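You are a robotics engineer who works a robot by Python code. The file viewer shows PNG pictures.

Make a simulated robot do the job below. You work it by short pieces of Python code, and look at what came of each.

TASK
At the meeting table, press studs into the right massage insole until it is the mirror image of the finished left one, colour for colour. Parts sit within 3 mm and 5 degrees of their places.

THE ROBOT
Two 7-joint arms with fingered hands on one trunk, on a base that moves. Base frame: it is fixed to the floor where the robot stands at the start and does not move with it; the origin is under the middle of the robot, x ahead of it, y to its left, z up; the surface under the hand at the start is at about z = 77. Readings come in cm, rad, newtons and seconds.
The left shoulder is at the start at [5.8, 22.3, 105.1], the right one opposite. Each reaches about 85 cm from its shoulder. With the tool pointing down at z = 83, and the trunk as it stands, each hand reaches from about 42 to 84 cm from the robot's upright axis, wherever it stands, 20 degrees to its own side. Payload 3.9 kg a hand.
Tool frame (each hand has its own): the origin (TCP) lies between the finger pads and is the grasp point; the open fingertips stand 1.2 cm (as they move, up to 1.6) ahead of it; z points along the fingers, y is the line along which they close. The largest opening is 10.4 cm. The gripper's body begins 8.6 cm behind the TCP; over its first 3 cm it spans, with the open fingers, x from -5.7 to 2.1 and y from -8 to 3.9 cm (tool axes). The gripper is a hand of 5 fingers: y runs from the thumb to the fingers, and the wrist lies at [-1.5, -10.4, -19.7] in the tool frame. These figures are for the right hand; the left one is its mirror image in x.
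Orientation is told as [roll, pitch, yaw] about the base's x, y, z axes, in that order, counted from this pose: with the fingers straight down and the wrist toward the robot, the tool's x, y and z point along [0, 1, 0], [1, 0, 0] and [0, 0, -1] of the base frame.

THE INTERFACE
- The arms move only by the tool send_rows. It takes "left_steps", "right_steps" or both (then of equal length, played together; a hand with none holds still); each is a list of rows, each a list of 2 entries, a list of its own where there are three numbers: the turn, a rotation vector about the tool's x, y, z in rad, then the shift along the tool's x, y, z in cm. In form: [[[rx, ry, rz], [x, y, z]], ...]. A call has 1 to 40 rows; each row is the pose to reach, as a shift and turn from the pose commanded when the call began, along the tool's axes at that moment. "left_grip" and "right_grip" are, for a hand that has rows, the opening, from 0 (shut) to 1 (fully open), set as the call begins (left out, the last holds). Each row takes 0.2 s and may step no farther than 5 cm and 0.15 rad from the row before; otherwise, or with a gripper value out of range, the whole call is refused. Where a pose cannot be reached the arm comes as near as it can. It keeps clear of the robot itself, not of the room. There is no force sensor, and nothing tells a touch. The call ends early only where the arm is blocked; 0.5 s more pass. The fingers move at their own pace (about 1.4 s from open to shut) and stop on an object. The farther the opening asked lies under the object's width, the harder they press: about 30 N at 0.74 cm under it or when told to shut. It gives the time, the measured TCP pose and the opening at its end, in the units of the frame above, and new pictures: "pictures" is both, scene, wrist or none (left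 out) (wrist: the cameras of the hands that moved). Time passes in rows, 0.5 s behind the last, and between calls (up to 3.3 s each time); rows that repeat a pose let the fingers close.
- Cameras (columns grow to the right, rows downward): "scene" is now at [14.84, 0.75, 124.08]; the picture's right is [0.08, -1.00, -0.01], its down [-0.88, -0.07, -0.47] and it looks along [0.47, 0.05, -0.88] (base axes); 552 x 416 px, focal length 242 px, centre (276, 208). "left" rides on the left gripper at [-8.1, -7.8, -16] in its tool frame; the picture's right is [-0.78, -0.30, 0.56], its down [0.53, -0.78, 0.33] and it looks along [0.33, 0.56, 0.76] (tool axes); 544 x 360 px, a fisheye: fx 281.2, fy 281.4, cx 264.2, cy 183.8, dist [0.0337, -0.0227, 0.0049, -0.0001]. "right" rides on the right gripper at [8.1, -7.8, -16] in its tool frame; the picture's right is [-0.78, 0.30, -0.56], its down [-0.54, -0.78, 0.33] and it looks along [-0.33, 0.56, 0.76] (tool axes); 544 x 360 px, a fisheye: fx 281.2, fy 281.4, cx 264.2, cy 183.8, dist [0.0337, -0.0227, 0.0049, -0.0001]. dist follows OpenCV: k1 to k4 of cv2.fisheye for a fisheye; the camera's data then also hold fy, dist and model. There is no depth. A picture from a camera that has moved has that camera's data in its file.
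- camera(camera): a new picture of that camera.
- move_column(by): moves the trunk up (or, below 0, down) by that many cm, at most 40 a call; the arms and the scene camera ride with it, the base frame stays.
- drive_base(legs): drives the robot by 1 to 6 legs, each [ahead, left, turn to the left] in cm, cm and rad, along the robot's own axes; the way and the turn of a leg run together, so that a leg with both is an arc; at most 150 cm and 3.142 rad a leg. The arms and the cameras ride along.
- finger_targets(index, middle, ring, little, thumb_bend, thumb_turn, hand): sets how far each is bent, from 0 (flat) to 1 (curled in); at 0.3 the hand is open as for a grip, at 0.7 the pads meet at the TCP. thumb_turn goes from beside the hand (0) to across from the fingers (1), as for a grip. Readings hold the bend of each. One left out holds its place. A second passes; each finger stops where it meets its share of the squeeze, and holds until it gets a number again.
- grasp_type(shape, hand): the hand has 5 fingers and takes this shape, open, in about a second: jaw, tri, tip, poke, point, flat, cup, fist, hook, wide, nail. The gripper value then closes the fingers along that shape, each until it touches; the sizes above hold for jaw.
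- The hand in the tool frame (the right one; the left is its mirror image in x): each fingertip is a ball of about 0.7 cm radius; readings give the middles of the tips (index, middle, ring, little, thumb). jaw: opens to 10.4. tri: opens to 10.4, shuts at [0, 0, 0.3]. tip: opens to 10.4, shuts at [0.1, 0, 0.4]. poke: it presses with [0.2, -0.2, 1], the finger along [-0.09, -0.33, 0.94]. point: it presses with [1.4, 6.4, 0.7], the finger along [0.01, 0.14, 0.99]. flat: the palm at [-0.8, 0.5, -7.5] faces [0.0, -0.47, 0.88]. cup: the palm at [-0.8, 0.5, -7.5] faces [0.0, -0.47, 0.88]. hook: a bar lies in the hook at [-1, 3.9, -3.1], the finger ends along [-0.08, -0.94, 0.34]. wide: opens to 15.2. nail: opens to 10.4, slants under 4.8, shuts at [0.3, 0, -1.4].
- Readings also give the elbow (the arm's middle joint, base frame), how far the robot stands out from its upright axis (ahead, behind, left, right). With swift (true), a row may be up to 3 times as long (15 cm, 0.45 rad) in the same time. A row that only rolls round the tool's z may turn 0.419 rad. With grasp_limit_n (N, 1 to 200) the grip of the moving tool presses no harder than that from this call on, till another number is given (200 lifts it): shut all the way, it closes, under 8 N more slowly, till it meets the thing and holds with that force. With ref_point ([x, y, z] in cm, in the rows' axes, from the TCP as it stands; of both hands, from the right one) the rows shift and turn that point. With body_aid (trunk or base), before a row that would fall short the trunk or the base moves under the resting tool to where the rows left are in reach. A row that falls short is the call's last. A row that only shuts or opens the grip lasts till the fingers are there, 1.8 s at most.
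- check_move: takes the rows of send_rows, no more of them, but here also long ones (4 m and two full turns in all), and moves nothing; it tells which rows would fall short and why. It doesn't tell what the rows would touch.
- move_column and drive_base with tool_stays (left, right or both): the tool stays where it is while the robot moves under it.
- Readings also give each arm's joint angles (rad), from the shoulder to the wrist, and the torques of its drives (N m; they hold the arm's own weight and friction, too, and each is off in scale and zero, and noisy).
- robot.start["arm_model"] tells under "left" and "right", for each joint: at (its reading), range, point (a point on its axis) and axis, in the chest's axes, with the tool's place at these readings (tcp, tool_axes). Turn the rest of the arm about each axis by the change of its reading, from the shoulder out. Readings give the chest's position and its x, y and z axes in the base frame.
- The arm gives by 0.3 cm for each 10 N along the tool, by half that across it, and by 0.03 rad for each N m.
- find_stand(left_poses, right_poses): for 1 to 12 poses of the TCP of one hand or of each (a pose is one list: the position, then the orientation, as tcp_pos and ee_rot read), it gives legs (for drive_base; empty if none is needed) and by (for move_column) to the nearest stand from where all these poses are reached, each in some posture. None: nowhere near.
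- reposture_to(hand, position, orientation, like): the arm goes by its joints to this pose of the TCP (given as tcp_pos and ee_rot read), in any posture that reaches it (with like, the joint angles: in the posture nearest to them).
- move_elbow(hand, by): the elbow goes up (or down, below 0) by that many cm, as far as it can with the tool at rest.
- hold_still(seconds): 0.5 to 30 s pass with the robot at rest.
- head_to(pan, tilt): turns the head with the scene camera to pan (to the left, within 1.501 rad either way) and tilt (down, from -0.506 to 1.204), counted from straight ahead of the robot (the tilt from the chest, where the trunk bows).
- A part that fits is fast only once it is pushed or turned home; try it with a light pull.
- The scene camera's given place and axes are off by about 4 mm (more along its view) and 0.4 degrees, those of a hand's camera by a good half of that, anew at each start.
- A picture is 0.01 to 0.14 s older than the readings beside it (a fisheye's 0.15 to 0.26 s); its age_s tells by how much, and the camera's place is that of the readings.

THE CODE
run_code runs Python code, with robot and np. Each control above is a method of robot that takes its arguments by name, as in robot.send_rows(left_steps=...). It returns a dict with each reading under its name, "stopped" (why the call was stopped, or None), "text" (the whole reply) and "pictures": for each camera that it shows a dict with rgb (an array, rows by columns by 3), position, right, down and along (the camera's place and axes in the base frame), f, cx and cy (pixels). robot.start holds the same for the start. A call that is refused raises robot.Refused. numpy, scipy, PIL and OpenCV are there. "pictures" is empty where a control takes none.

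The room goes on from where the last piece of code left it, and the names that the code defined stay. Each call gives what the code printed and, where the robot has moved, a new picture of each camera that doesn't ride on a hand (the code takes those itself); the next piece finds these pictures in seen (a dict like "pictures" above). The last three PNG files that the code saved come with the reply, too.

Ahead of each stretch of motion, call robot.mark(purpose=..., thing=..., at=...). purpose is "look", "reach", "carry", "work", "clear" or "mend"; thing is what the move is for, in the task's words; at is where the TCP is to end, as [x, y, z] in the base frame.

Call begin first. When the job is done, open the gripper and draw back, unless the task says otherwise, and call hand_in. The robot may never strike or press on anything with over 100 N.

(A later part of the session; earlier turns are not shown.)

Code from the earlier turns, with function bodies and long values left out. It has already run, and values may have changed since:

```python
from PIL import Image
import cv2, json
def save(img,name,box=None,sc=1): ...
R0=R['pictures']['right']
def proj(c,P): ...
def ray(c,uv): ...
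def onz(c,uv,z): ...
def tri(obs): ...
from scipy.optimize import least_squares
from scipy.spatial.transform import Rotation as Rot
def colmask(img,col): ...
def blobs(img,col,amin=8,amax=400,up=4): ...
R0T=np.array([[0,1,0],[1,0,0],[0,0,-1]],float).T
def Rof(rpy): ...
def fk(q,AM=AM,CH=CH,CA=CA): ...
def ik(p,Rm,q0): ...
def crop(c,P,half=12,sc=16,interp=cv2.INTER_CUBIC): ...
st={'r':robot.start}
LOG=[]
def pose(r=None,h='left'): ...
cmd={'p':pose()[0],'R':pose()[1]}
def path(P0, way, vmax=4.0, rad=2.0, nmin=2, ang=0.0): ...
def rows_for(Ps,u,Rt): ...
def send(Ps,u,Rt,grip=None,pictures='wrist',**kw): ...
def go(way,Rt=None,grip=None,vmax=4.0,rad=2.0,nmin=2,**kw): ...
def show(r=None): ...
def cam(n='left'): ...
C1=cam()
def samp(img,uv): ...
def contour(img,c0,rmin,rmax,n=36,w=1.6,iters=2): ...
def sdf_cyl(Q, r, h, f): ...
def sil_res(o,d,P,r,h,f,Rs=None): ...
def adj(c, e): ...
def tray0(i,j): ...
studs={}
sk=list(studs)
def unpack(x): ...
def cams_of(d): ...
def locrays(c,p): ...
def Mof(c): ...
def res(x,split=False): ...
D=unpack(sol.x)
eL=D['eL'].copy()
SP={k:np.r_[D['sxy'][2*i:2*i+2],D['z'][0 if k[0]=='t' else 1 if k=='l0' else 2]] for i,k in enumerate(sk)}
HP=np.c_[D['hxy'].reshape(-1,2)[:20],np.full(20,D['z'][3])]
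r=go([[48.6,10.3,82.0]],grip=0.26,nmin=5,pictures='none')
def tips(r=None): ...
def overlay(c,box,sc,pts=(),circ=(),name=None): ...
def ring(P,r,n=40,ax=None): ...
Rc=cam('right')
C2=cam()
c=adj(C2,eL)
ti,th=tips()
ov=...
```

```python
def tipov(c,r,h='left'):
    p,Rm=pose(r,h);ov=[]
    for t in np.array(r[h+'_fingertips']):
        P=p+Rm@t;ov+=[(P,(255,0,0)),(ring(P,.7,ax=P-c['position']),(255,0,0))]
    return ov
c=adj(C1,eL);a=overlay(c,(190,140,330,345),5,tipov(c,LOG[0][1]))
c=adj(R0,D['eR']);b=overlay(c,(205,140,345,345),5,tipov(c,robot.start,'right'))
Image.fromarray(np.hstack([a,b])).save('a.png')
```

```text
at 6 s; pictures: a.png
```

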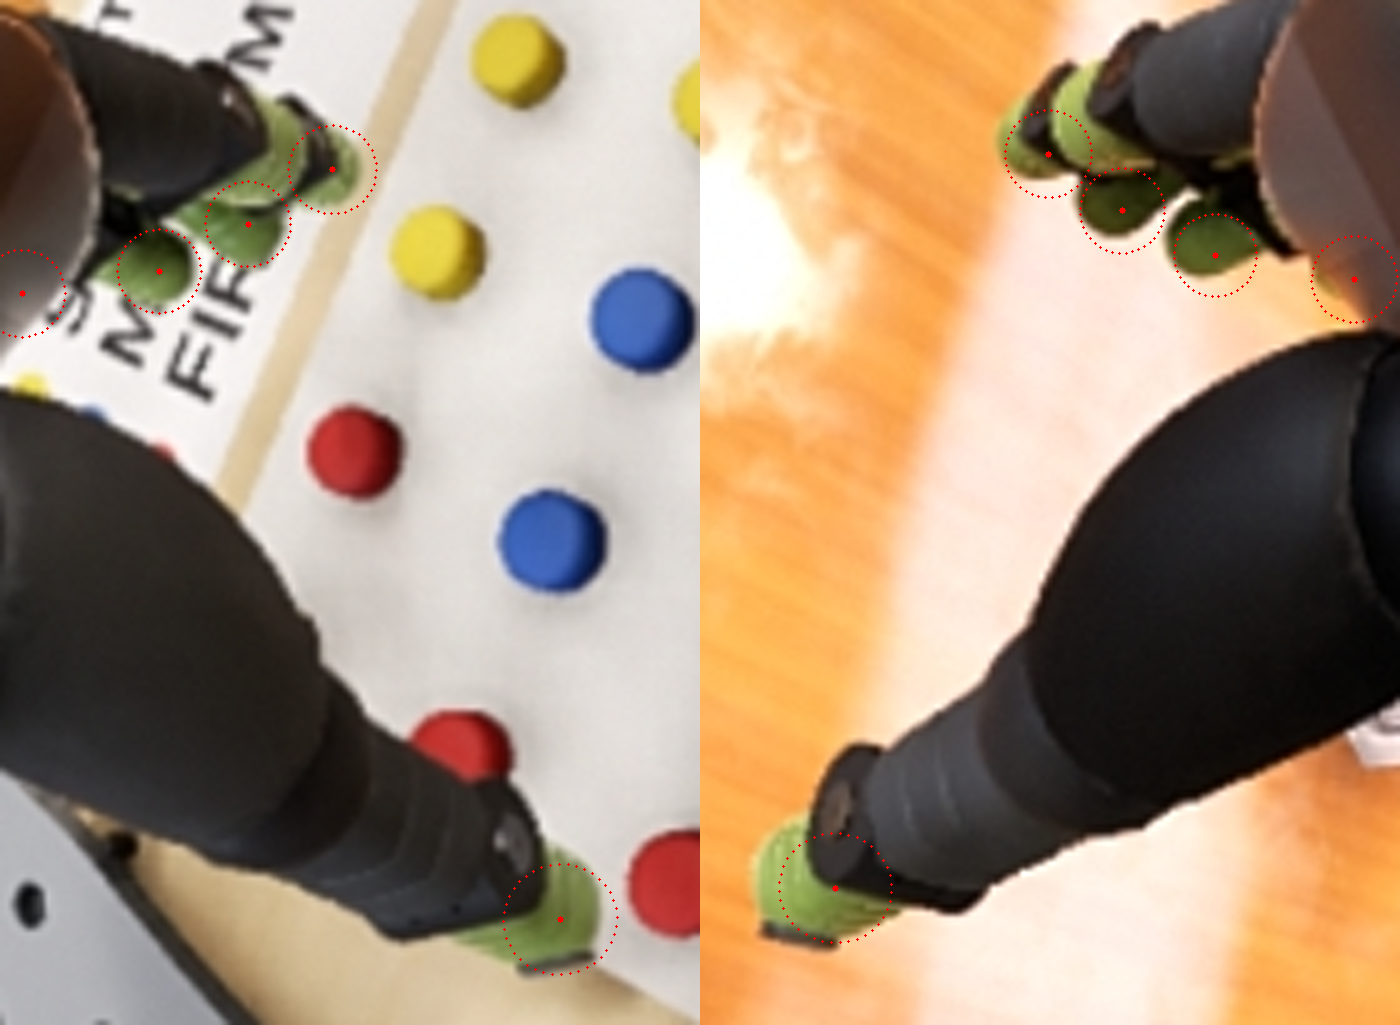

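```python
p_,R_=pose();c_=adj(C2,eL)
MP=R_.T@(c_['position']-p_);MR=R_.T@Mof(c_).T
print(MP,MR)
def cam_at(c,p,Rm):
    o=dict(c);o['position']=p+Rm@MP;o['right'],o['down'],o['along']=(Rm@MR).T;return o
def tool_of(c):
    Rm=Mof(c).T@MR.T;return c['position']-Rm@MP,Rm
HM=np.zeros((360,544),np.uint8)
cv2.fillPoly(HM,[np.int32(np.array([(0,590),(140,590),(300,430),(420,340),(505,340),(590,385),(665,510),(680,570),(660,600),(700,620),(725,660),(748,780),(705,825),(400,835),(345,900),(0,900)])/2.5)],1)
SH=[.84,.69,0.0];RH={'h':.485,'t':.527}
TH={('t',i,j):None for i in range(4) for j in range(5)}
for i in range(4):
    for j in range(4): TH['t',i,j]=np.r_[SP['t%d%d'%(i,j)][:2],D['z'][4]]
    TH['t',i,4]=np.r_[D['hxy'].reshape(-1,2)[20+i],D['z'][4]]
present={k:(studs[k][0],SP[k].copy()) for k in SP}
holes={('h',i):HP[i].copy() for i in range(20)};holes.update({k:v for k,v in TH.items() if k[2]==4})
def okpts(p,mask):
    i=np.clip(p[:,1].astype(int),0,359);j=np.clip(p[:,0].astype(int),0,543)
    return (mask[i,j]==0)&(p[:,0]>3)&(p[:,0]<541)&(p[:,1]>3)&(p[:,1]<357)
def feats(c,skip=(),mask=None,maxd=34):
    mask=HM if mask is None else mask;img=c['rgb'];FS=[];FH=[];cm={k:colmask(img,k) for k in 'RBY'}
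    yy,xx=np.mgrid[:360,:544]+.5;g=img.astype(float).mean(2)
    for k,(col,P) in present.items():
        if k in skip or np.linalg.norm(P-c['position'])>maxd: continue
        uv=proj(c,P-[0,0,.35])[0];rp=.87*c['f']/np.linalg.norm(P-c['position'])
        if not okpts(uv[None],mask)[0]: continue
        u0=uv.copy()
        for it in range(2):
            m=cm[col]&(np.hypot(xx-u0[0],yy-u0[1])<rp*1.35)
            if m.sum()<.4*np.pi*rp*rp: break
            u0=np.array([xx[m].mean(),yy[m].mean()])
        else:
            p,w=contour(img,u0,rp*.72,rp*1.4);ok=okpts(p,mask)&(w>35)
            if ok.sum()>20: FS.append((k,p[ok]))
    for k,P in holes.items():
        if k in skip or np.linalg.norm(P-c['position'])>maxd: continue
        uv=proj(c,P)[0];rp=RH[k[0]]*c['f']/np.linalg.norm(P-c['position'])
        if not okpts(proj(c,ring(P,.75,12)),mask).all(): continue
        u0=uv.copy()
        for it in range(3):
            w=np.hypot(xx-u0[0],yy-u0[1])<rp*1.7;bg=np.percentile(g[w],75);a=np.clip((bg*.8-g[w])/(bg*.2),0,1)
            if a.sum()<.25*np.pi*rp*rp: break
            u0=np.array([(xx[w]*a).sum(),(yy[w]*a).sum()])/a.sum()
        else:
            p,w=contour(img,u0,rp*.5,rp*1.45,n=28);FH.append((k,p))
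    return FS,FH
def fres(c,FS,FH,PS=None,PH=None):
    M=Mof(c);out=[]
    for k,dl in FS:
        P=present[k][1] if PS is None else PS[k]
        out.append(sil_res(c['position'],dl@M,P,*SH)*c['f']/np.linalg.norm(P-c['position']))
    for k,dl in FH:
        P=holes[k] if PH is None else PH[k];dd=dl@M;Q=c['position']+dd*((P[2]-c['position'][2])/dd[:,2])[:,None]
        out.append((np.linalg.norm(Q-P,axis=1)-RH[k[0]])*c['f']/np.linalg.norm(P-c['position']))
    return out
def rob(e,s=.3): e=e/s;return np.sign(e)*np.sqrt(np.log1p(e*e))
def register(C,skip=(),verbose=True,mask=None,only=None):
    c0=adj(C,eL);p0,Rm0=tool_of(c0);c=c0
    for rep in range(2):
        FS,FH=feats(c,skip,mask)
        if only: FS=[f for f in FS if only(f[0])];FH=[f for f in FH if only(f[0])]
        LS=[(k,locrays(C,p)) for k,p in FS];LH=[(k,locrays(C,p)) for k,p in FH]
        def mk(x): return cam_at(C,p0+x[:3],Rot.from_rotvec(x[3:6]).as_matrix()@Rm0)
        def f(x,s):
            o=fres(mk(x),LS,LH);o=[e-x[6] for e in o[:len(LS)]]+[e-x[7] for e in o[len(LS):]]
            return np.r_[rob(np.concatenate(o),s)*.5,x[:3]/.15,x[3:6]/.004,x[6:]/.2]
        x=np.zeros(8)
        for s in (2,.3): x=least_squares(f,x,args=(s,),x_scale=[.1]*3+[.004]*3+[.1,.1]).x
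        c=mk(x)
    e=np.concatenate(fres(c,LS,LH));p,Rm=tool_of(c)
    if verbose: print('reg: studs',len(FS),'holes',len(FH),'med res %.2f'%np.median(np.abs(e)),'dp',np.round(x[:3],2),'dr',np.round(x[3:6],4),'tool',np.round(p,2),'cmd',np.round(cmd['p'],2))
    return dict(c=c,p=p,R=Rm,FS=FS,FH=FH,C=C)
g2=register(C2);g1=register(C1)
c=g2['c'];p,Rm=g2['p'],g2['R']
for nm,uv,zt in (('index',(225+243/9,170+358/9),-1.4),('thumb',(225+414/9,170+937/9),-1.55)):
    d=Rm.T@ray(c,uv)[0];print(nm,np.round(MP+d*(zt-MP[2])/d[2],2),np.round(MP+d*(-.2-MP[0])/d[0],2))
```

```text
[ -8.1566036   -7.83077815 -16.17893315] [[-0.77786436  0.53353053  0.33207259]
 [-0.29513539 -0.77666251  0.55649838]
 [ 0.55481721  0.33487388  0.76160183]]
reg: studs 17 holes 5 med res 0.14 dp [ 0.04 -0.1   0.22] dr [ 0.0031 -0.0016  0.0008] tool [48.45 10.   82.24] cmd [48.6 10.3 82. ]
reg: studs 17 holes 6 med res 0.13 dp [-0.05 -0.05  0.  ] dr [ 0.0043 -0.0006  0.0007] tool [48.64 10.26 84.08] cmd [48.6 10.3 82. ]
index [-0.17  1.74 -1.4 ] [-0.2   1.7  -1.46]
thumb [-0.08 -3.02 -1.55] [-0.2  -3.09 -1.77]
at 6 s; pictures: none, as the robot has not moved
```

```python
MP=np.array([-8.1,-7.8,-16.])+MR@eL[:3];print(MP)
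g=register(C2)
G=np.array([-.38,-.38,-0.8])   # stud-top centre in the tool frame (first guess)
def aim(g,P,Gt,dz=0):
    # command that brings tool point Gt to P, from a registered picture
    return cmd['p']+(P-(g['p']+g['R']@Gt))+[0,0,dz]
tg=aim(g,SP['t11'],np.array([-.38,-.38,-1.25]));print(tg)
mid=tg.copy();mid[2]=80.8
r=go([mid,tg],vmax=1.5,rad=.6,pictures='none');show();print(r['left_joint torques'])
C3=cam();g=register(C3,skip=('t11',));save(C3['rgb'],'l.png',(215,160,345,310),8)
print('stud top in tool',np.round(g['R'].T@(SP['t11']-g['p']),2))
```

```text
[ -8.4320018   -7.70718415 -16.00569813]
reg: studs 17 holes 5 med res 0.14 dp [ 0.04 -0.1   0.22] dr [ 0.0031 -0.0016  0.0008] tool [48.53 10.29 82.41] cmd [48.6 10.3 82. ]
[49.06618176 10.43770089 78.06095647]
t 7.4 cmd [49.07 10.44 78.06] pos [48.91, 10.54, 78.31] rot [0.004, 0.004, -0.683] w 2.79 tips [-0.21, 2.01, -1.43] [-0.23, -2.15, -1.49] chest [2.11, -0.04, 105.8]
[11.96, 1.18, 5.48, 2.2, -0.08, 0.48, -0.02]
reg: studs 13 holes 4 med res 0.18 dp [-0.11 -0.12  0.17] dr [-0.0004  0.0014 -0.0014] tool [49.04 10.48 78.53] cmd [49.07 10.44 78.06]
stud top in tool [-0.45 -0.38 -1.19]
at 7 s; pictures: scene, l.png
```

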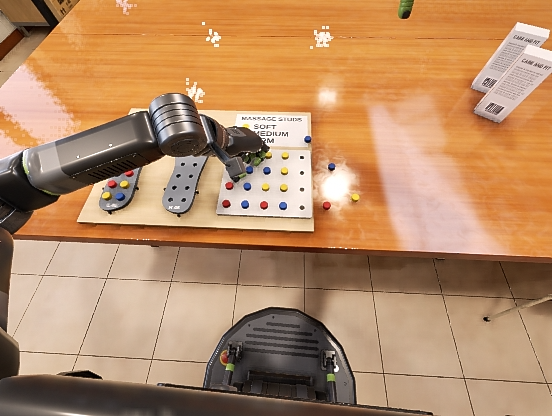

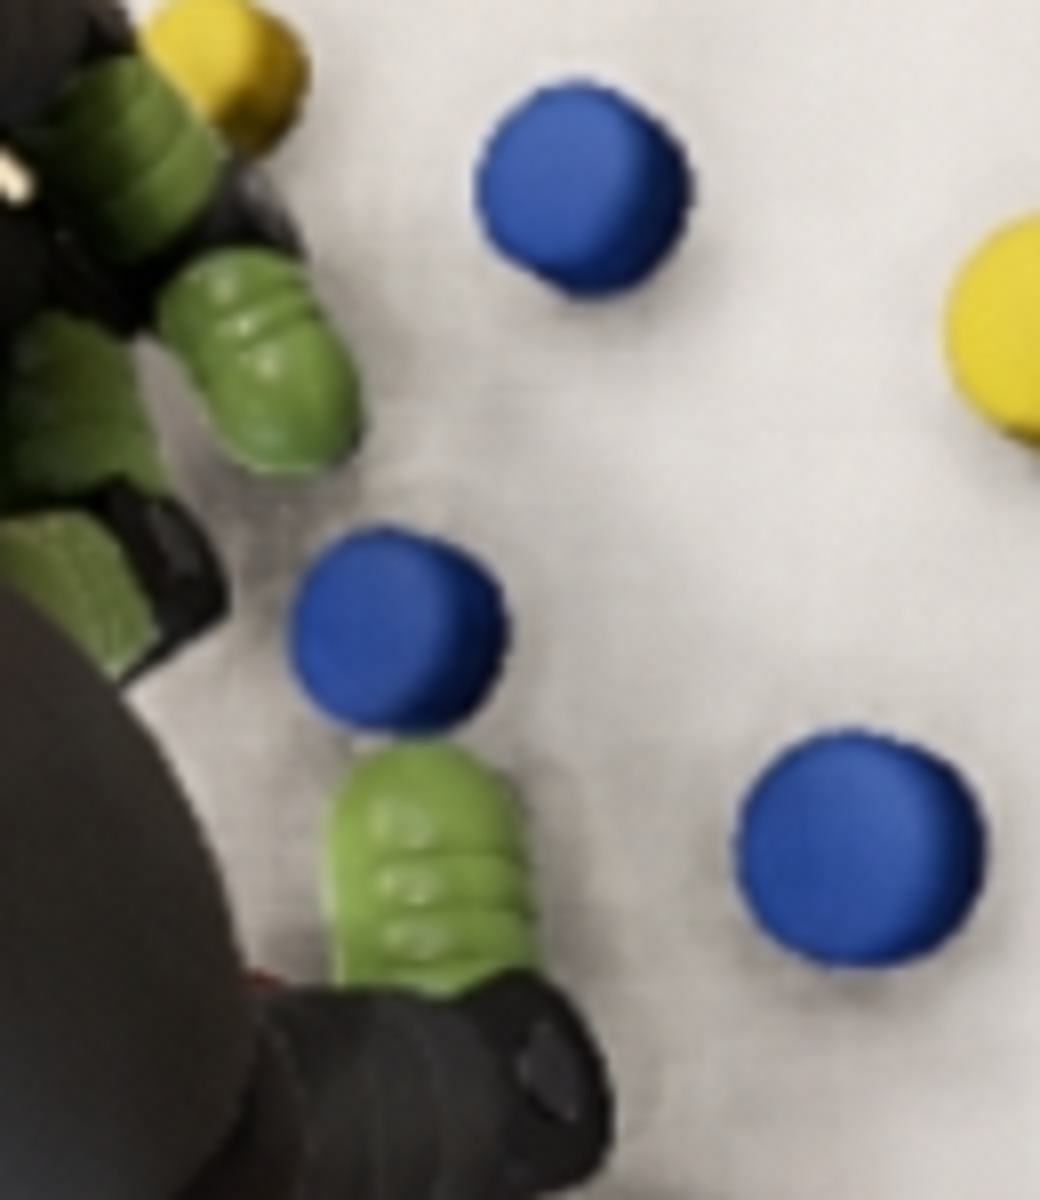

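```python
print([l[1]['left_joint torques'] for l in LOG])
def tipfit(C,g,uvs):
    for nm,uv,zt in uvs:
        d=g['R'].T@ray(g['c'],uv)[0];print(nm,np.round(MP+d*(zt-MP[2])/d[2],2))
tipfit(C3,g,(('index',(215+290/8,160+405/8),-1.3),('thumb',(215+426/8,160+835/8),-1.35)))
tg=cmd['p']+g['R']@np.array([-.05,-.15,0])
r=go([tg],grip=0,nmin=5,grasp_limit_n=8,pictures='none');show();print(r['left_joint torques'],r['left_bend'])
C4=cam();g=register(C4,skip=('t11',));save(C4['rgb'],'l.png',(215,160,345,310),8)
print('stud top in tool',np.round(g['R'].T@(SP['t11']-g['p']),2))
```

```text
[[14.57, 1.99, 6.68, 1.64, -0.23, 0.58, 0.0], [13.51, 2.08, 6.63, 1.65, -0.33, 0.66, -0.16], [11.96, 1.18, 5.48, 2.2, -0.08, 0.48, -0.02]]
index [-0.41  1.79 -1.3 ]
thumb [-0.38 -2.24 -1.35]
t 9.8 cmd [48.92 10.49 78.06] pos [48.88, 10.38, 78.32] rot [0.004, -0.002, -0.683] w 0.97 tips [-0.29, 1.07, -1.34] [-0.32, -1.66, -1.46] chest [2.1, -0.04, 105.79]
[11.33, 2.35, 4.44, 2.46, 0.11, 0.09, -0.04] [0.74, 0.99, 1.0, 1.0, 0.5, 1.0]
reg: studs 13 holes 4 med res 0.17 dp [-0.01  0.06  0.13] dr [-0.0005  0.0014 -0.0003] tool [48.96 10.45 78.58] cmd [48.92 10.49 78.06]
stud top in tool [-0.39 -0.33 -1.14]
at 10 s; pictures: scene, l.png
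```

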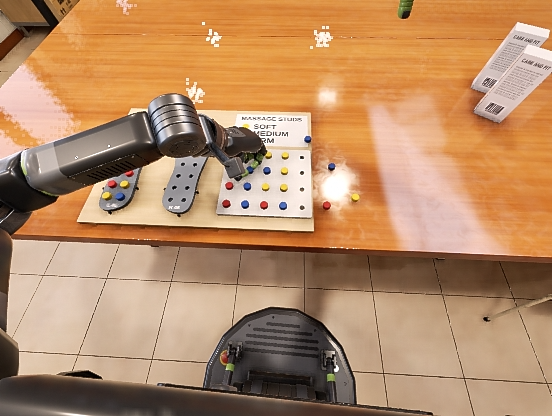

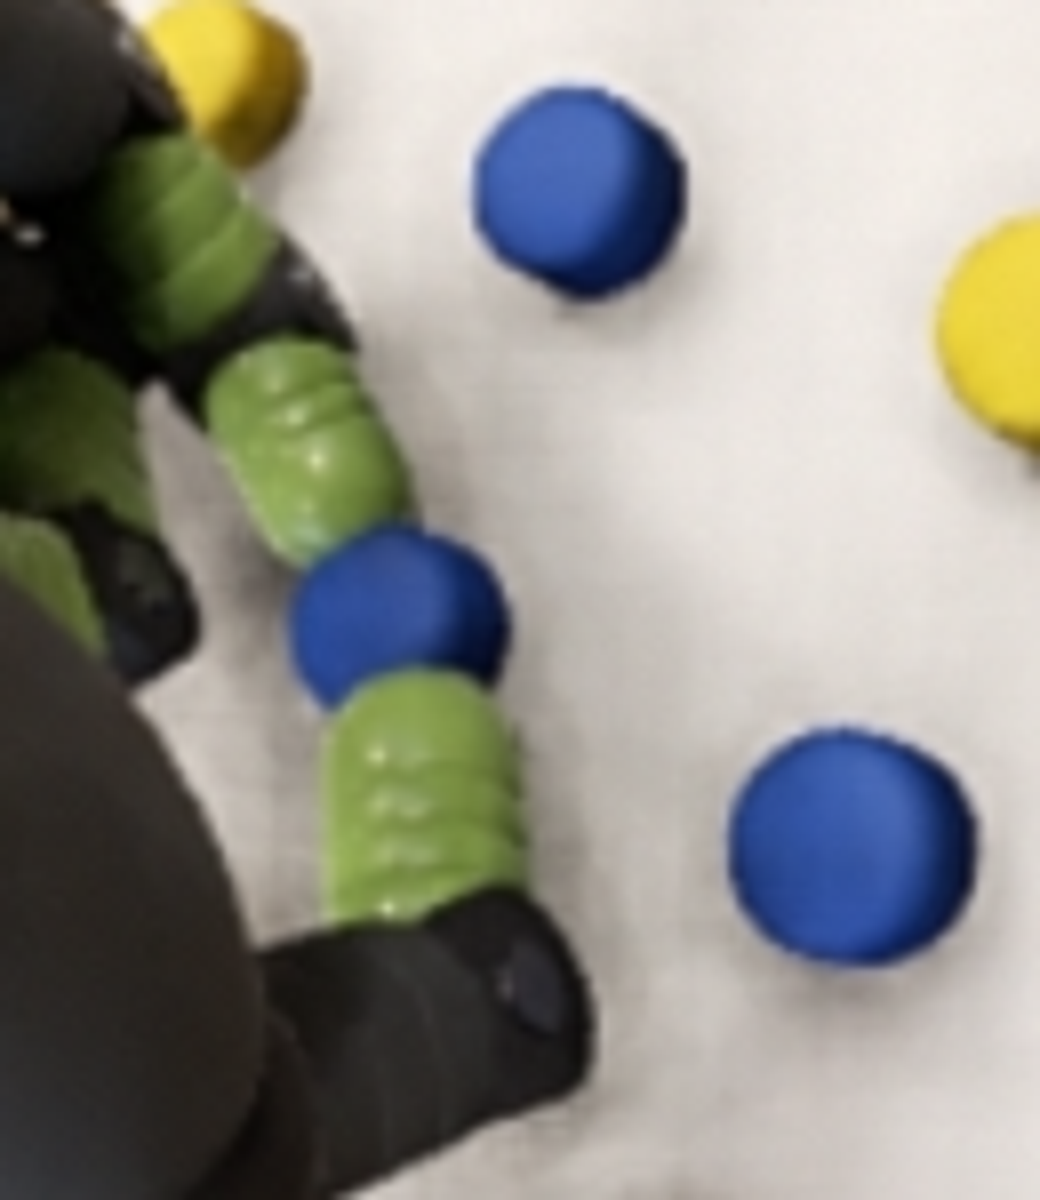

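```python
robot.mark(purpose='carry',thing='blue stud',at=[64.6,26.0,78.5])
r=go([cmd['p']+[0,0,2.6]],vmax=1.0,pictures='none');show();print(r['left_joint torques'],r['left_bend'])
del present['t11'];holes['t',1,1]=TH['t',1,1]
C5=cam();g=register(C5);save(C5['rgb'],'l.png',(215,160,345,310),8)
save(cam('scene')['rgb'],'a.png',(210,130,290,200),10)
```

```text
t 11.2 cmd [48.92 10.49 80.66] pos [48.66, 10.32, 80.58] rot [0.001, 0.003, -0.682] w 0.99 tips [-0.36, 1.08, -1.26] [-0.27, -1.59, -1.47] chest [2.12, -0.04, 105.79]
[14.14, 2.49, 6.58, 1.98, -0.18, 0.57, -0.07] [0.74, 1.0, 1.0, 1.0, 0.5, 1.0]
reg: studs 16 holes 5 med res 0.15 dp [ 0.1  -0.15  0.07] dr [ 0.0035 -0.0014 -0.0006] tool [48.88 10.45 80.72] cmd [48.92 10.49 80.66]
at 11 s; pictures: scene, l.png, a.png
```

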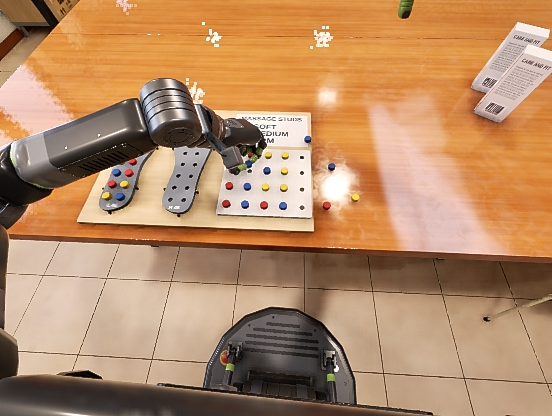

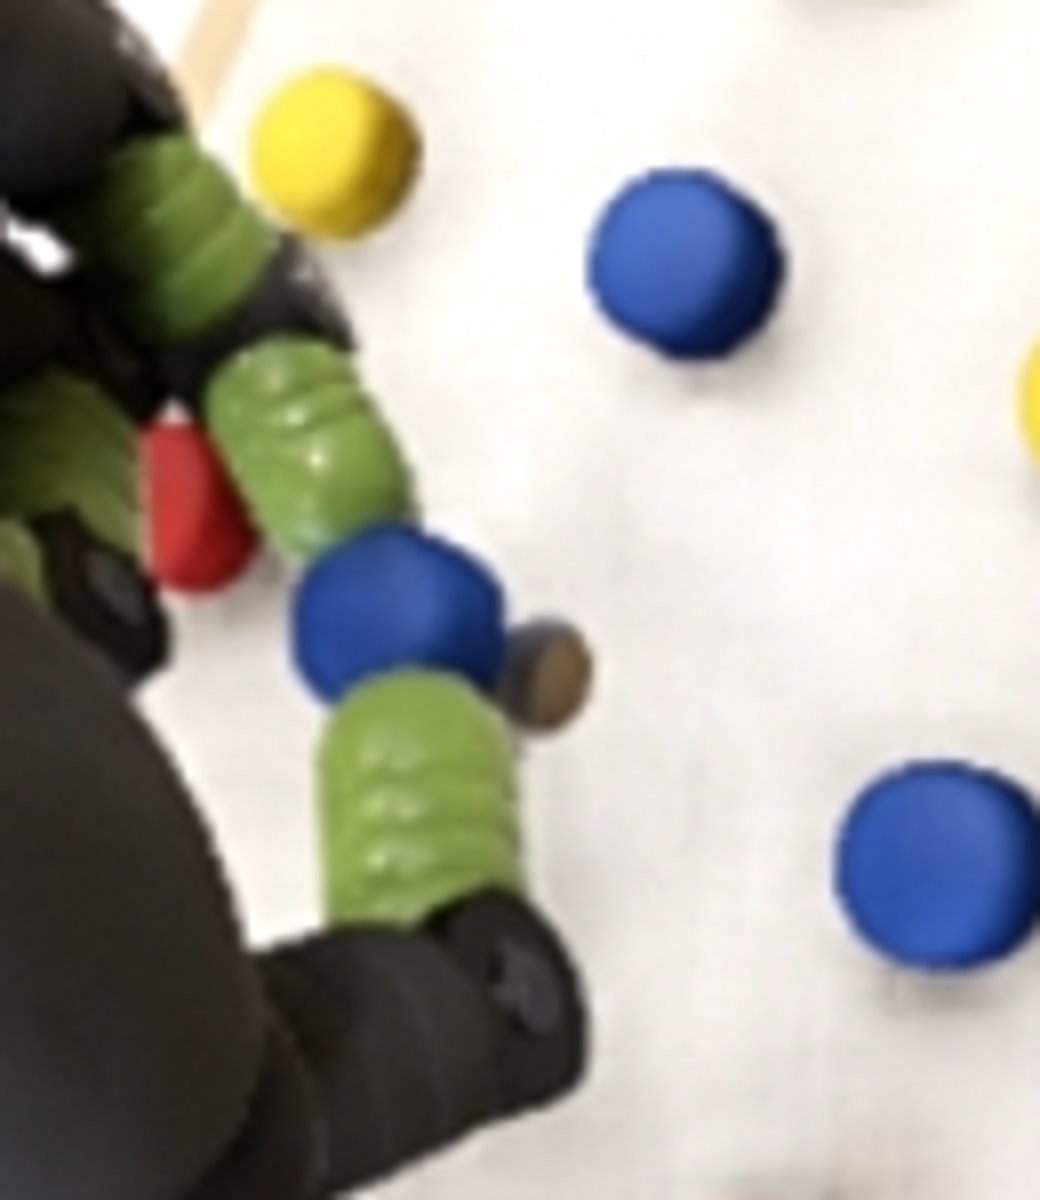

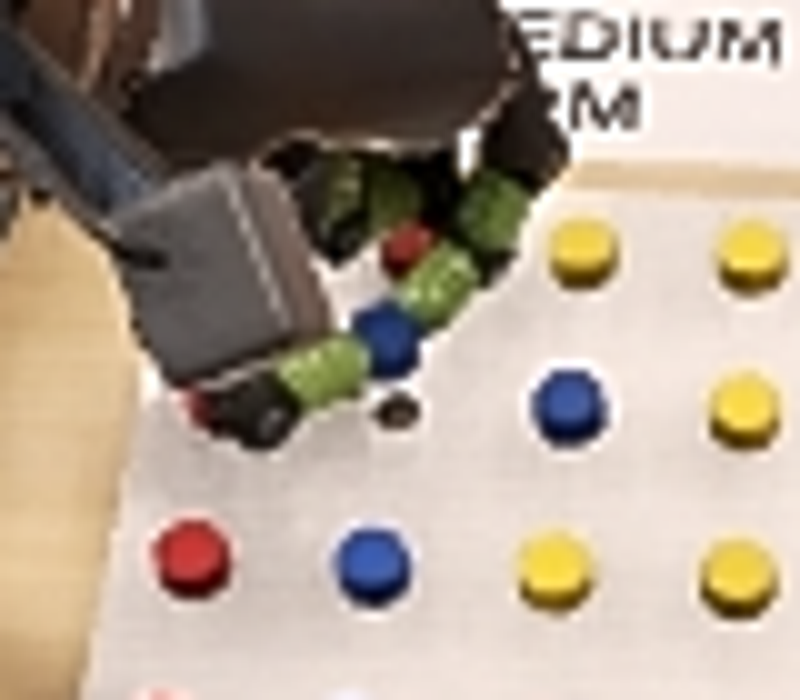

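```python
def held(C,col,z=-1.14,x0=(-.39,-.33),show=False,free=False):
    c=cam_at(C,np.zeros(3),R0T)  # tool frame turned upright
    P0=R0T@np.array([x0[0],x0[1],z]);img=C['rgb']
    yy,xx=np.mgrid[:360,:544]+.5;uv=proj(c,P0-[0,0,.35])[0]
    for it in range(3):
        p,w=contour(img,uv,10,17.5,n=72,iters=1,w=1.4)
        d=(p-uv)/np.linalg.norm(p-uv,axis=1)[:,None];a=np.degrees(np.arctan2(d[:,1],d[:,0]))
        ok=((a<25)|(a>150))&(w>30);dl=locrays(C,p[ok])@Mof(c)
        f=lambda x:np.r_[rob(sil_res(c['position'],dl,P0+[x[0],x[1],0],*SH)*281/18.5-x[2],.3),x[2]/.1]
        s=least_squares(f,np.zeros(3),x_scale=.1);P=P0+[s.x[0],s.x[1],0];uv=proj(c,P-[0,0,.35])[0]
    e=sil_res(c['position'],dl,P,*SH)*281/18.5
    if show:
        im=overlay(c,(240,212,292,264),12,[(ring(P,.84),(0,255,0)),(ring(P-[0,0,.69],.84),(0,255,255))])
        for q in p[ok]: cv2.circle(im,(int((q[0]-240)*12),int((q[1]-212)*12)),2,(255,0,255),-1)
        held.im=im
    return R0T.T@P,np.median(np.abs(e)),s.x[2]
ims=[]
for C in (C4,C5): print(held(C,'B',show=True));ims.append(held.im)
G=held(C5,'B')[0]
tg=aim(g,HP[0]+[0,0,.69],G,2.6);print(tg)
r=go([cmd['p']+[0,0,1.8],tg+[0,0,1.0],tg],vmax=4,pictures='none');show()
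C6=cam();g=register(C6);save(C6['rgb'],'l.png',None,2.5)
print(held(C6,'B',show=True));ims.append(held.im);Image.fromarray(np.hstack(ims)).save('a.png')
```

```text
(array([-0.4440291 , -0.34364632, -1.14      ]), np.float64(0.31226465275806303), np.float64(0.1887538038564508))
(array([-0.41500833, -0.31771107, -1.14      ]), np.float64(0.20526993306447197), np.float64(0.0948521825648602))
[65.10094573 26.20085713 81.27988422]
t 13.7 cmd [65.1  26.2  81.28] pos [64.94, 26.09, 81.35] rot [0.001, 0.003, -0.682] w 0.97 tips [-0.45, 0.98, -1.29] [-0.27, -1.59, -1.47] chest [2.15, 0.13, 105.57]
reg: studs 4 holes 12 med res 0.31 dp [-0.14 -0.1   0.15] dr [ 0.0034 -0.0017  0.0012] tool [64.95 26.15 81.64] cmd [65.1  26.2  81.28]
(array([-0.38098689, -0.35915709, -1.14      ]), np.float64(0.2449209544995174), np.float64(0.10476178983563289))
at 14 s; pictures: scene, l.png, a.png
```

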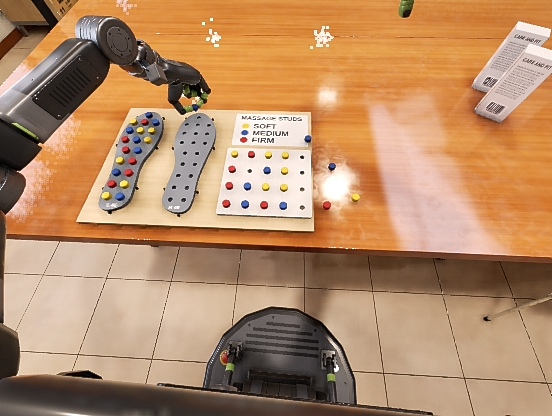

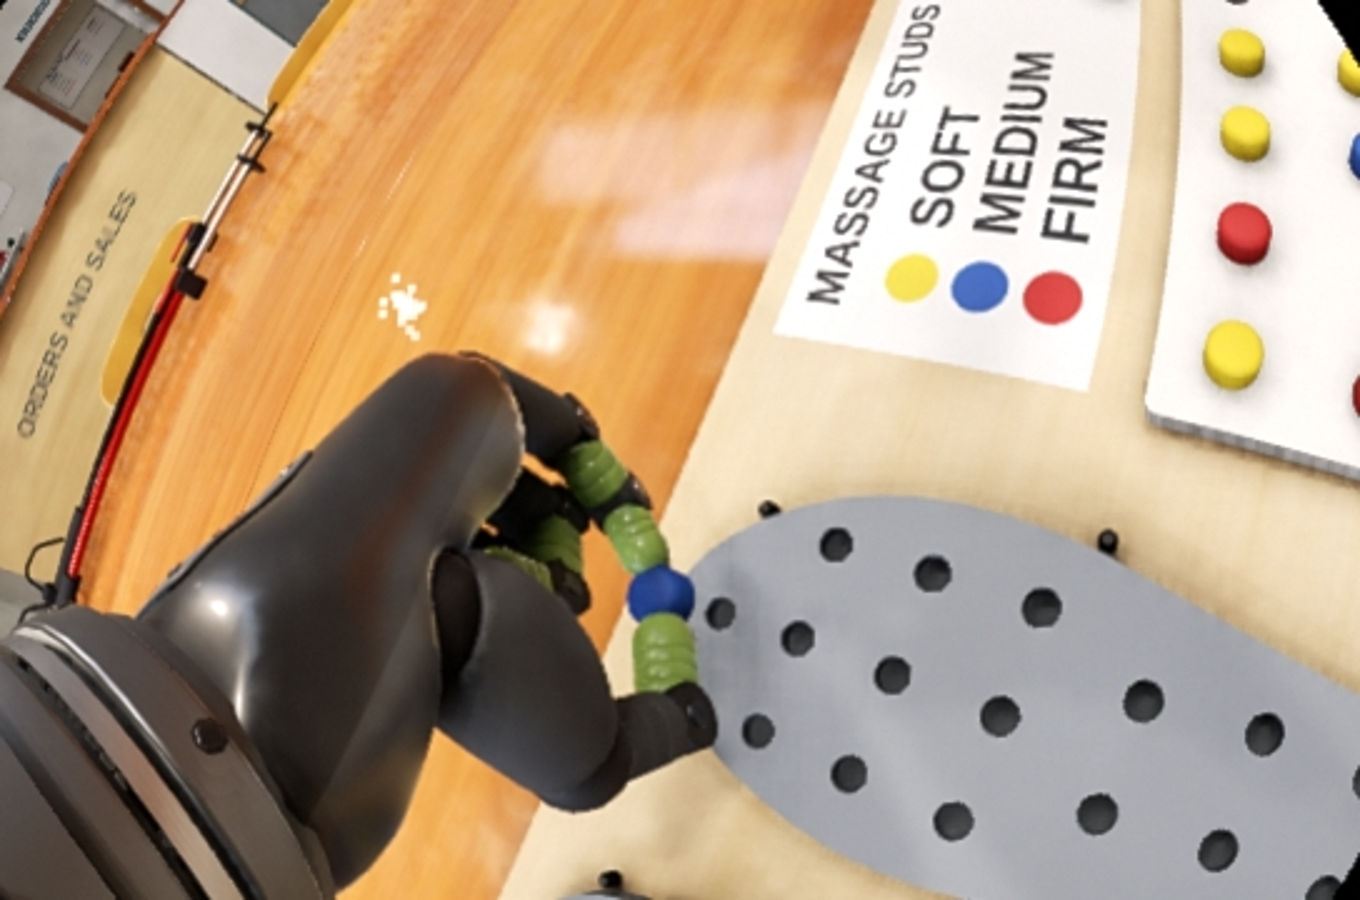

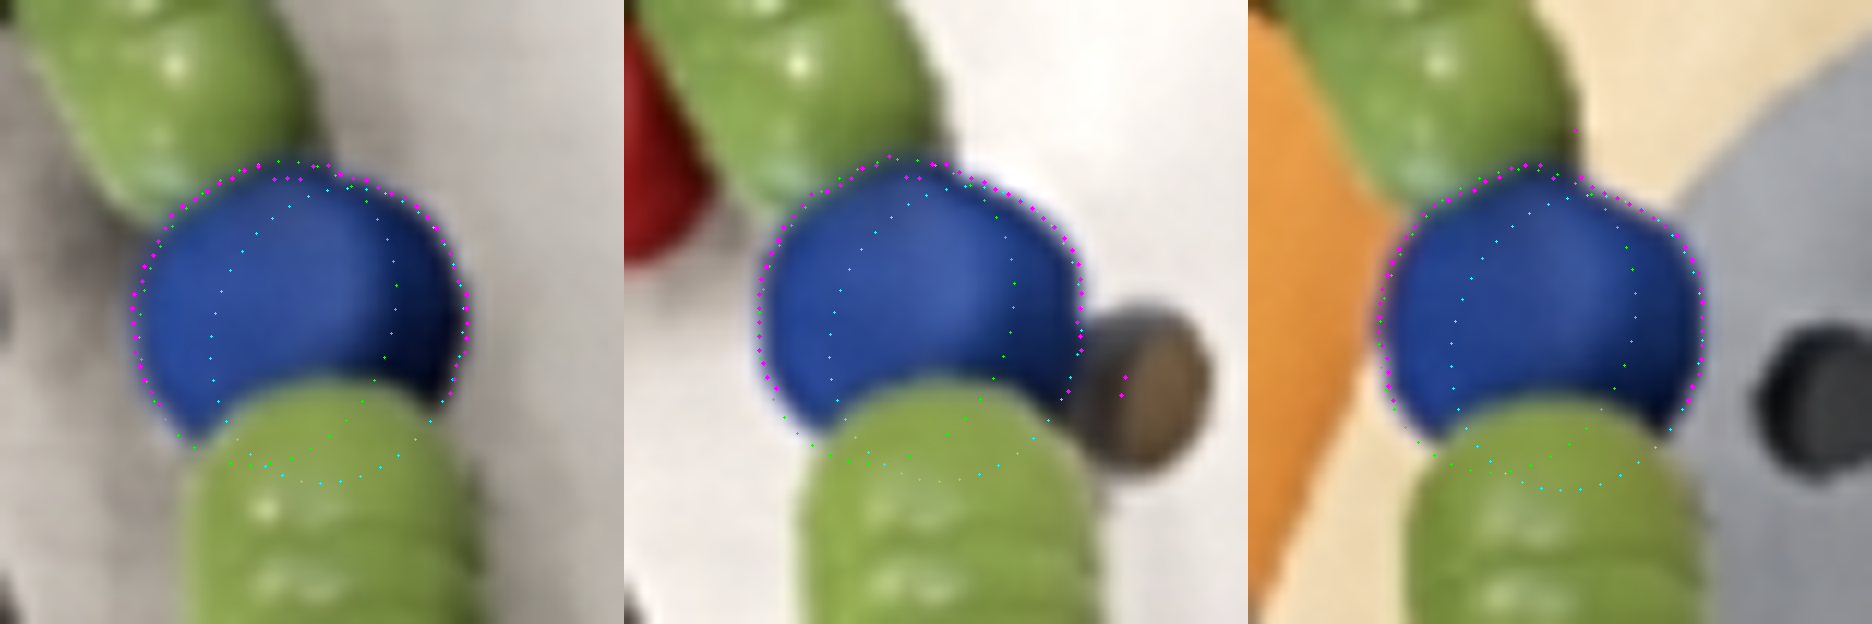

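```python
HM2=np.zeros((360,544),np.uint8)
cv2.fillPoly(HM2,[np.int32(np.array([(0,590),(140,590),(300,430),(420,340),(505,340),(590,385),(655,490),(672,560),(695,580),(696,670),(722,705),(722,748),(660,785),(590,818),(520,800),(440,745),(345,900),(0,900)])/2.5)],1)
g6=register(C6,mask=HM2)
_p=dict(present);present['t11']=('B',SP['t11']);del holes['t',1,1]
VIEWS=[register(C1,verbose=False),register(C2,verbose=False),register(C3,skip=('t11',),verbose=False)]
present=_p;holes['t',1,1]=TH['t',1,1]
VIEWS+=[register(C5,verbose=False),g6]
from scipy.sparse import lil_matrix
def bundle(VIEWS,fixshape=False):
    global SH
    ks=sorted({k for v in VIEWS for k,_ in v['FS']});kh=sorted({k for v in VIEWS for k,_ in v['FH']})
    L=[([(k,locrays(v['C'],p)) for k,p in v['FS']],[(k,locrays(v['C'],p)) for k,p in v['FH']]) for v in VIEWS]
    T0=[tool_of(adj(v['C'],eL)) for v in VIEWS];nv=len(VIEWS)
    def S_(k): return SP[k]
    def H_(k): return HP[k[1]] if k[0]=='h' else TH[k]
    ng=9
    def un(x):
        PS={k:S_(k)+[*x[ng+2*i:ng+2*i+2],x[0] if k[0]=='t' else x[1] if k=='l0' else x[3] if k[0]=='p' else x[2]] for i,k in enumerate(ks)};o=ng+2*len(ks)
        PH={k:H_(k)+[*x[o+2*i:o+2*i+2],x[3] if k[0]=='h' else x[4]] for i,k in enumerate(kh)};o+=2*len(kh)
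        return PS,PH,x[o:].reshape(nv,6)
    SH0=list(SH);RH0=dict(RH)
    def f(x):
        global SH
        PS,PH,V=un(x);SH=[SH0[0]+x[5],SH0[1]+x[6],SH0[2]];RH['h']=RH0['h']+x[7];RH['t']=RH0['t']+x[8];out=[]
        for v,(LS,LH),(p0,R0_),y in zip(VIEWS,L,T0,V):
            c=cam_at(v['C'],p0+y[:3],Rot.from_rotvec(y[3:]).as_matrix()@R0_)
            out.append(rob(np.concatenate(fres(c,LS,LH,PS,PH)))*.5)
        return np.r_[np.concatenate(out),(V/np.array([.12]*3+[.003]*3)).ravel(),x[:ng]/.2,x[ng:len(x)-6*nv]/.15]
    n=ng+2*len(ks)+2*len(kh)+6*nv
    s=least_squares(f,np.zeros(n),x_scale=np.r_[np.full(n-6*nv,.1),np.tile([.1]*3+[.003]*3,nv)],max_nfev=12)
    f(s.x);PS,PH,V=un(s.x);print('glob',np.round(s.x[:ng],3),'SH',np.round(SH,3),RH);print(np.round(V,3))
    for k in SP:
        if k in PS: SP[k]=PS[k]
        else: SP[k]=SP[k]+[0,0,s.x[0] if k[0]=='t' else s.x[1] if k=='l0' else s.x[3] if k[0]=='p' else s.x[2]]
        if k in present: present[k]=(present[k][0],SP[k].copy())
    HP[:,2]+=s.x[3]
    for k in TH: TH[k]=PH[k] if k in PH else TH[k]+[0,0,s.x[4]]
    for k in PH:
        if k[0]=='h': print(k[1],np.round(PH[k][:2]-HP[k[1]][:2],2),end=' ');HP[k[1]]=PH[k]
    for k in holes: holes[k]=H_(k).copy()
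    print('\nz: studs',SP['t00'][2],'tray',TH['t',0,4][2],'insole',HP[0,2],'loose',SP['l0'][2],SP['l1'][2])
bundle(VIEWS)
g=register(C6,mask=HM2);print([k for k,_ in g['FH']])
print(np.round(HP,2).tolist())
```

```text
reg: studs 4 holes 14 med res 0.32 dp [-0.15 -0.11  0.19] dr [ 0.0042 -0.0039  0.0012] tool [64.95 26.15 81.68] cmd [65.1  26.2  81.28]
glob [-0.024 -0.013 -0.006 -0.163 -0.11  -0.006  0.086  0.021  0.013] SH [0.834 0.776 0.   ] {'h': np.float64(0.5057193784167175), 't': np.float64(0.5398188740282279)}
[[-0.043 -0.008 -0.081  0.001 -0.     0.   ]
 [ 0.054 -0.066  0.125  0.    -0.001  0.   ]
 [-0.104 -0.1    0.113  0.001 -0.    -0.001]
 [ 0.112 -0.12  -0.019  0.001 -0.001 -0.001]
 [-0.132 -0.073 -0.025 -0.001 -0.     0.002]]
0 [-0.05 -0.03] 1 [-0.05 -0.  ] 2 [0.01 0.01] 3 [0.01 0.04] 4 [-0.03  0.02] 5 [0.03 0.03] 6 [0.01 0.01] 7 [-0.01 -0.01] 8 [0.02 0.  ] 9 [ 0.05 -0.01] 10 [-0.    0.03] 11 [-0.    0.02] 12 [0.   0.01] 13 [0.01 0.01] 
z: studs 79.69804274473388 tray 78.92106045392497 insole 79.02120687177283 loose 79.51101984880863 78.31543134261378
reg: studs 4 holes 14 med res 0.09 dp [-0.13 -0.07 -0.02] dr [-0.0006  0.0002  0.0021] tool [64.96 26.18 81.47] cmd [65.1  26.2  81.28]
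[('h', 0), ('h', 1), ('h', 2), ('h', 3), ('h', 4), ('h', 5), ('h', 6), ('h', 7), ('h', 8), ('h', 9), ('h', 10), ('h', 11), ('h', 12), ('h', 13)]
[[64.5, 26.0, 79.02], [61.72, 28.53, 79.02], [61.84, 25.66, 79.02], [61.95, 22.79, 79.02], [58.76, 28.33, 79.02], [58.87, 25.46, 79.02], [58.98, 22.58, 79.02], [55.68, 28.16, 79.02], [55.8, 25.28, 79.02], [55.9, 22.4, 79.02], [52.46, 26.5, 79.02], [52.56, 23.62, 79.02], [49.19, 26.2, 79.02], [49.29, 23.31, 79.02], [45.9, 26.32, 79.02], [45.98, 23.44, 79.02], [42.7, 26.4, 79.02], [42.8, 23.52, 79.02], [39.62, 26.29, 79.02], [39.7, 23.43, 79.02]]
at 14 s; pictures: none, as the robot has not moved
```

```python
_p=dict(present);present['t11']=('B',SP['t11']);g4=register(C4,skip=('t11',('t',1,1)));present=_p
G4=g4['R'].T@(SP['t11']-g4['p']);print(G4)
ZG=G4[2]
print(held(C4,'B',z=ZG),held(C6,'B',z=ZG))
G=held(C6,'B',z=ZG)[0]
def err(g,G,i): return g['p']+g['R']@G-(HP[i]+[0,0,SH[1]])
print('err',err(g,G,0))
tg=aim(g,HP[0]+[0,0,SH[1]],G,0.85)
r=go([tg],vmax=1.2,pictures='none');show();print(r['left_joint torques'])
C7=cam();g=register(C7,mask=HM2);G=held(C7,'B',z=ZG)[0];print(G,'err',np.round(err(g,G,0),3))
save(C7['rgb'],'l.png',(215,160,345,310),8)
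```

```text
reg: studs 13 holes 4 med res 0.11 dp [0.   0.08 0.08] dr [ 0.0006 -0.     -0.0004] tool [48.97 10.48 78.53] cmd [65.1  26.2  81.28]
[-0.37523137 -0.3293145  -1.17239881]
(array([-0.4437388 , -0.33094118, -1.17239881]), np.float64(0.20302725576596403), np.float64(0.07992430692166372)) (array([-0.38603697, -0.35216576, -1.17239881]), np.float64(0.148888537521461), np.float64(-0.020051641835941974))
err [-0.05349936  0.09333483  2.84639264]
t 14.7 cmd [65.15 26.11 79.28] pos [64.98, 26.09, 79.36] rot [0.001, 0.003, -0.682] w 0.97 tips [-0.45, 0.98, -1.29] [-0.27, -1.59, -1.47] chest [2.16, 0.12, 105.57]
[17.08, 3.65, 6.55, 2.24, 0.35, 0.7, -0.08]
reg: studs 3 holes 11 med res 0.10 dp [-0.08  0.    0.18] dr [0.0025 0.     0.0028] tool [65.   26.1  79.52] cmd [65.15 26.11 79.28]
[-0.39355878 -0.36435891 -1.17239881] err [-0.032  0.016  0.895]
at 15 s; pictures: scene, l.png
```

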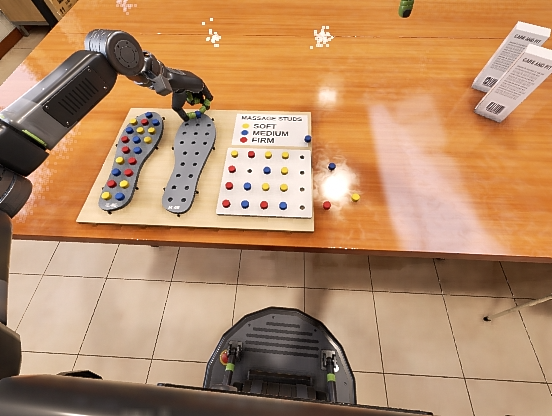

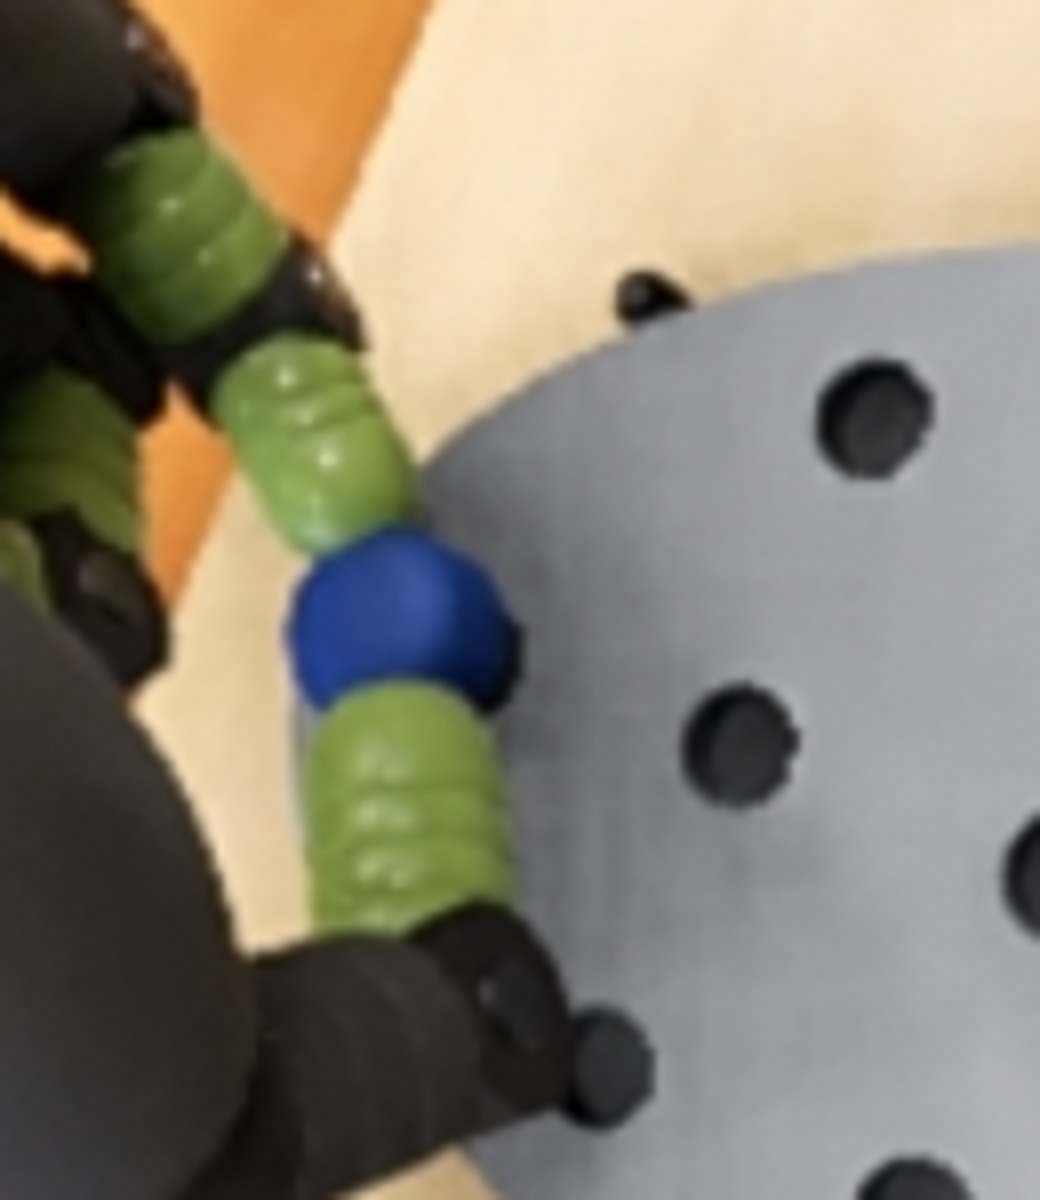

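```python
robot.mark(purpose='work',thing='blue stud',at=[65.1,26.1,78.3])
tg=aim(g,HP[0]+[0,0,SH[1]],G,-0.3)
r=go([tg],vmax=.6,pictures='none');show();print(r['left_joint torques'])
C8=cam();g=register(C8,mask=HM2);G8=held(C8,'B',z=ZG,show=True)[0];print(G8,'err',np.round(err(g,G8,0),3))
P=HP[0]+[0,0,SH[1]]
overlay(g['c'],(225,190,315,290),10,[(ring(P,.84),(0,255,0)),(ring(HP[0],.84),(0,255,255))],name='l.png')
save(cam('scene')['rgb'],'a.png',(130,85,230,145),12)
```

```text
t 15.7 cmd [65.19 26.09 78.09] pos [65.03, 26.09, 78.54] rot [0.003, -0.003, -0.683] w 0.97 tips [-0.45, 0.98, -1.29] [-0.21, -1.62, -1.38] chest [2.1, 0.11, 105.58]
[14.44, 2.92, 5.29, 1.99, 0.17, 0.11, -0.12]
reg: studs 3 holes 11 med res 0.20 dp [-0.03 -0.04  0.04] dr [ 0.0025 -0.0009  0.0016] tool [65.14 26.07 78.63] cmd [65.19 26.09 78.09]
[-0.41830924 -0.3869079  -1.17239881] err [ 0.071 -0.017  0.   ]
at 16 s; pictures: scene, l.png, a.png
```

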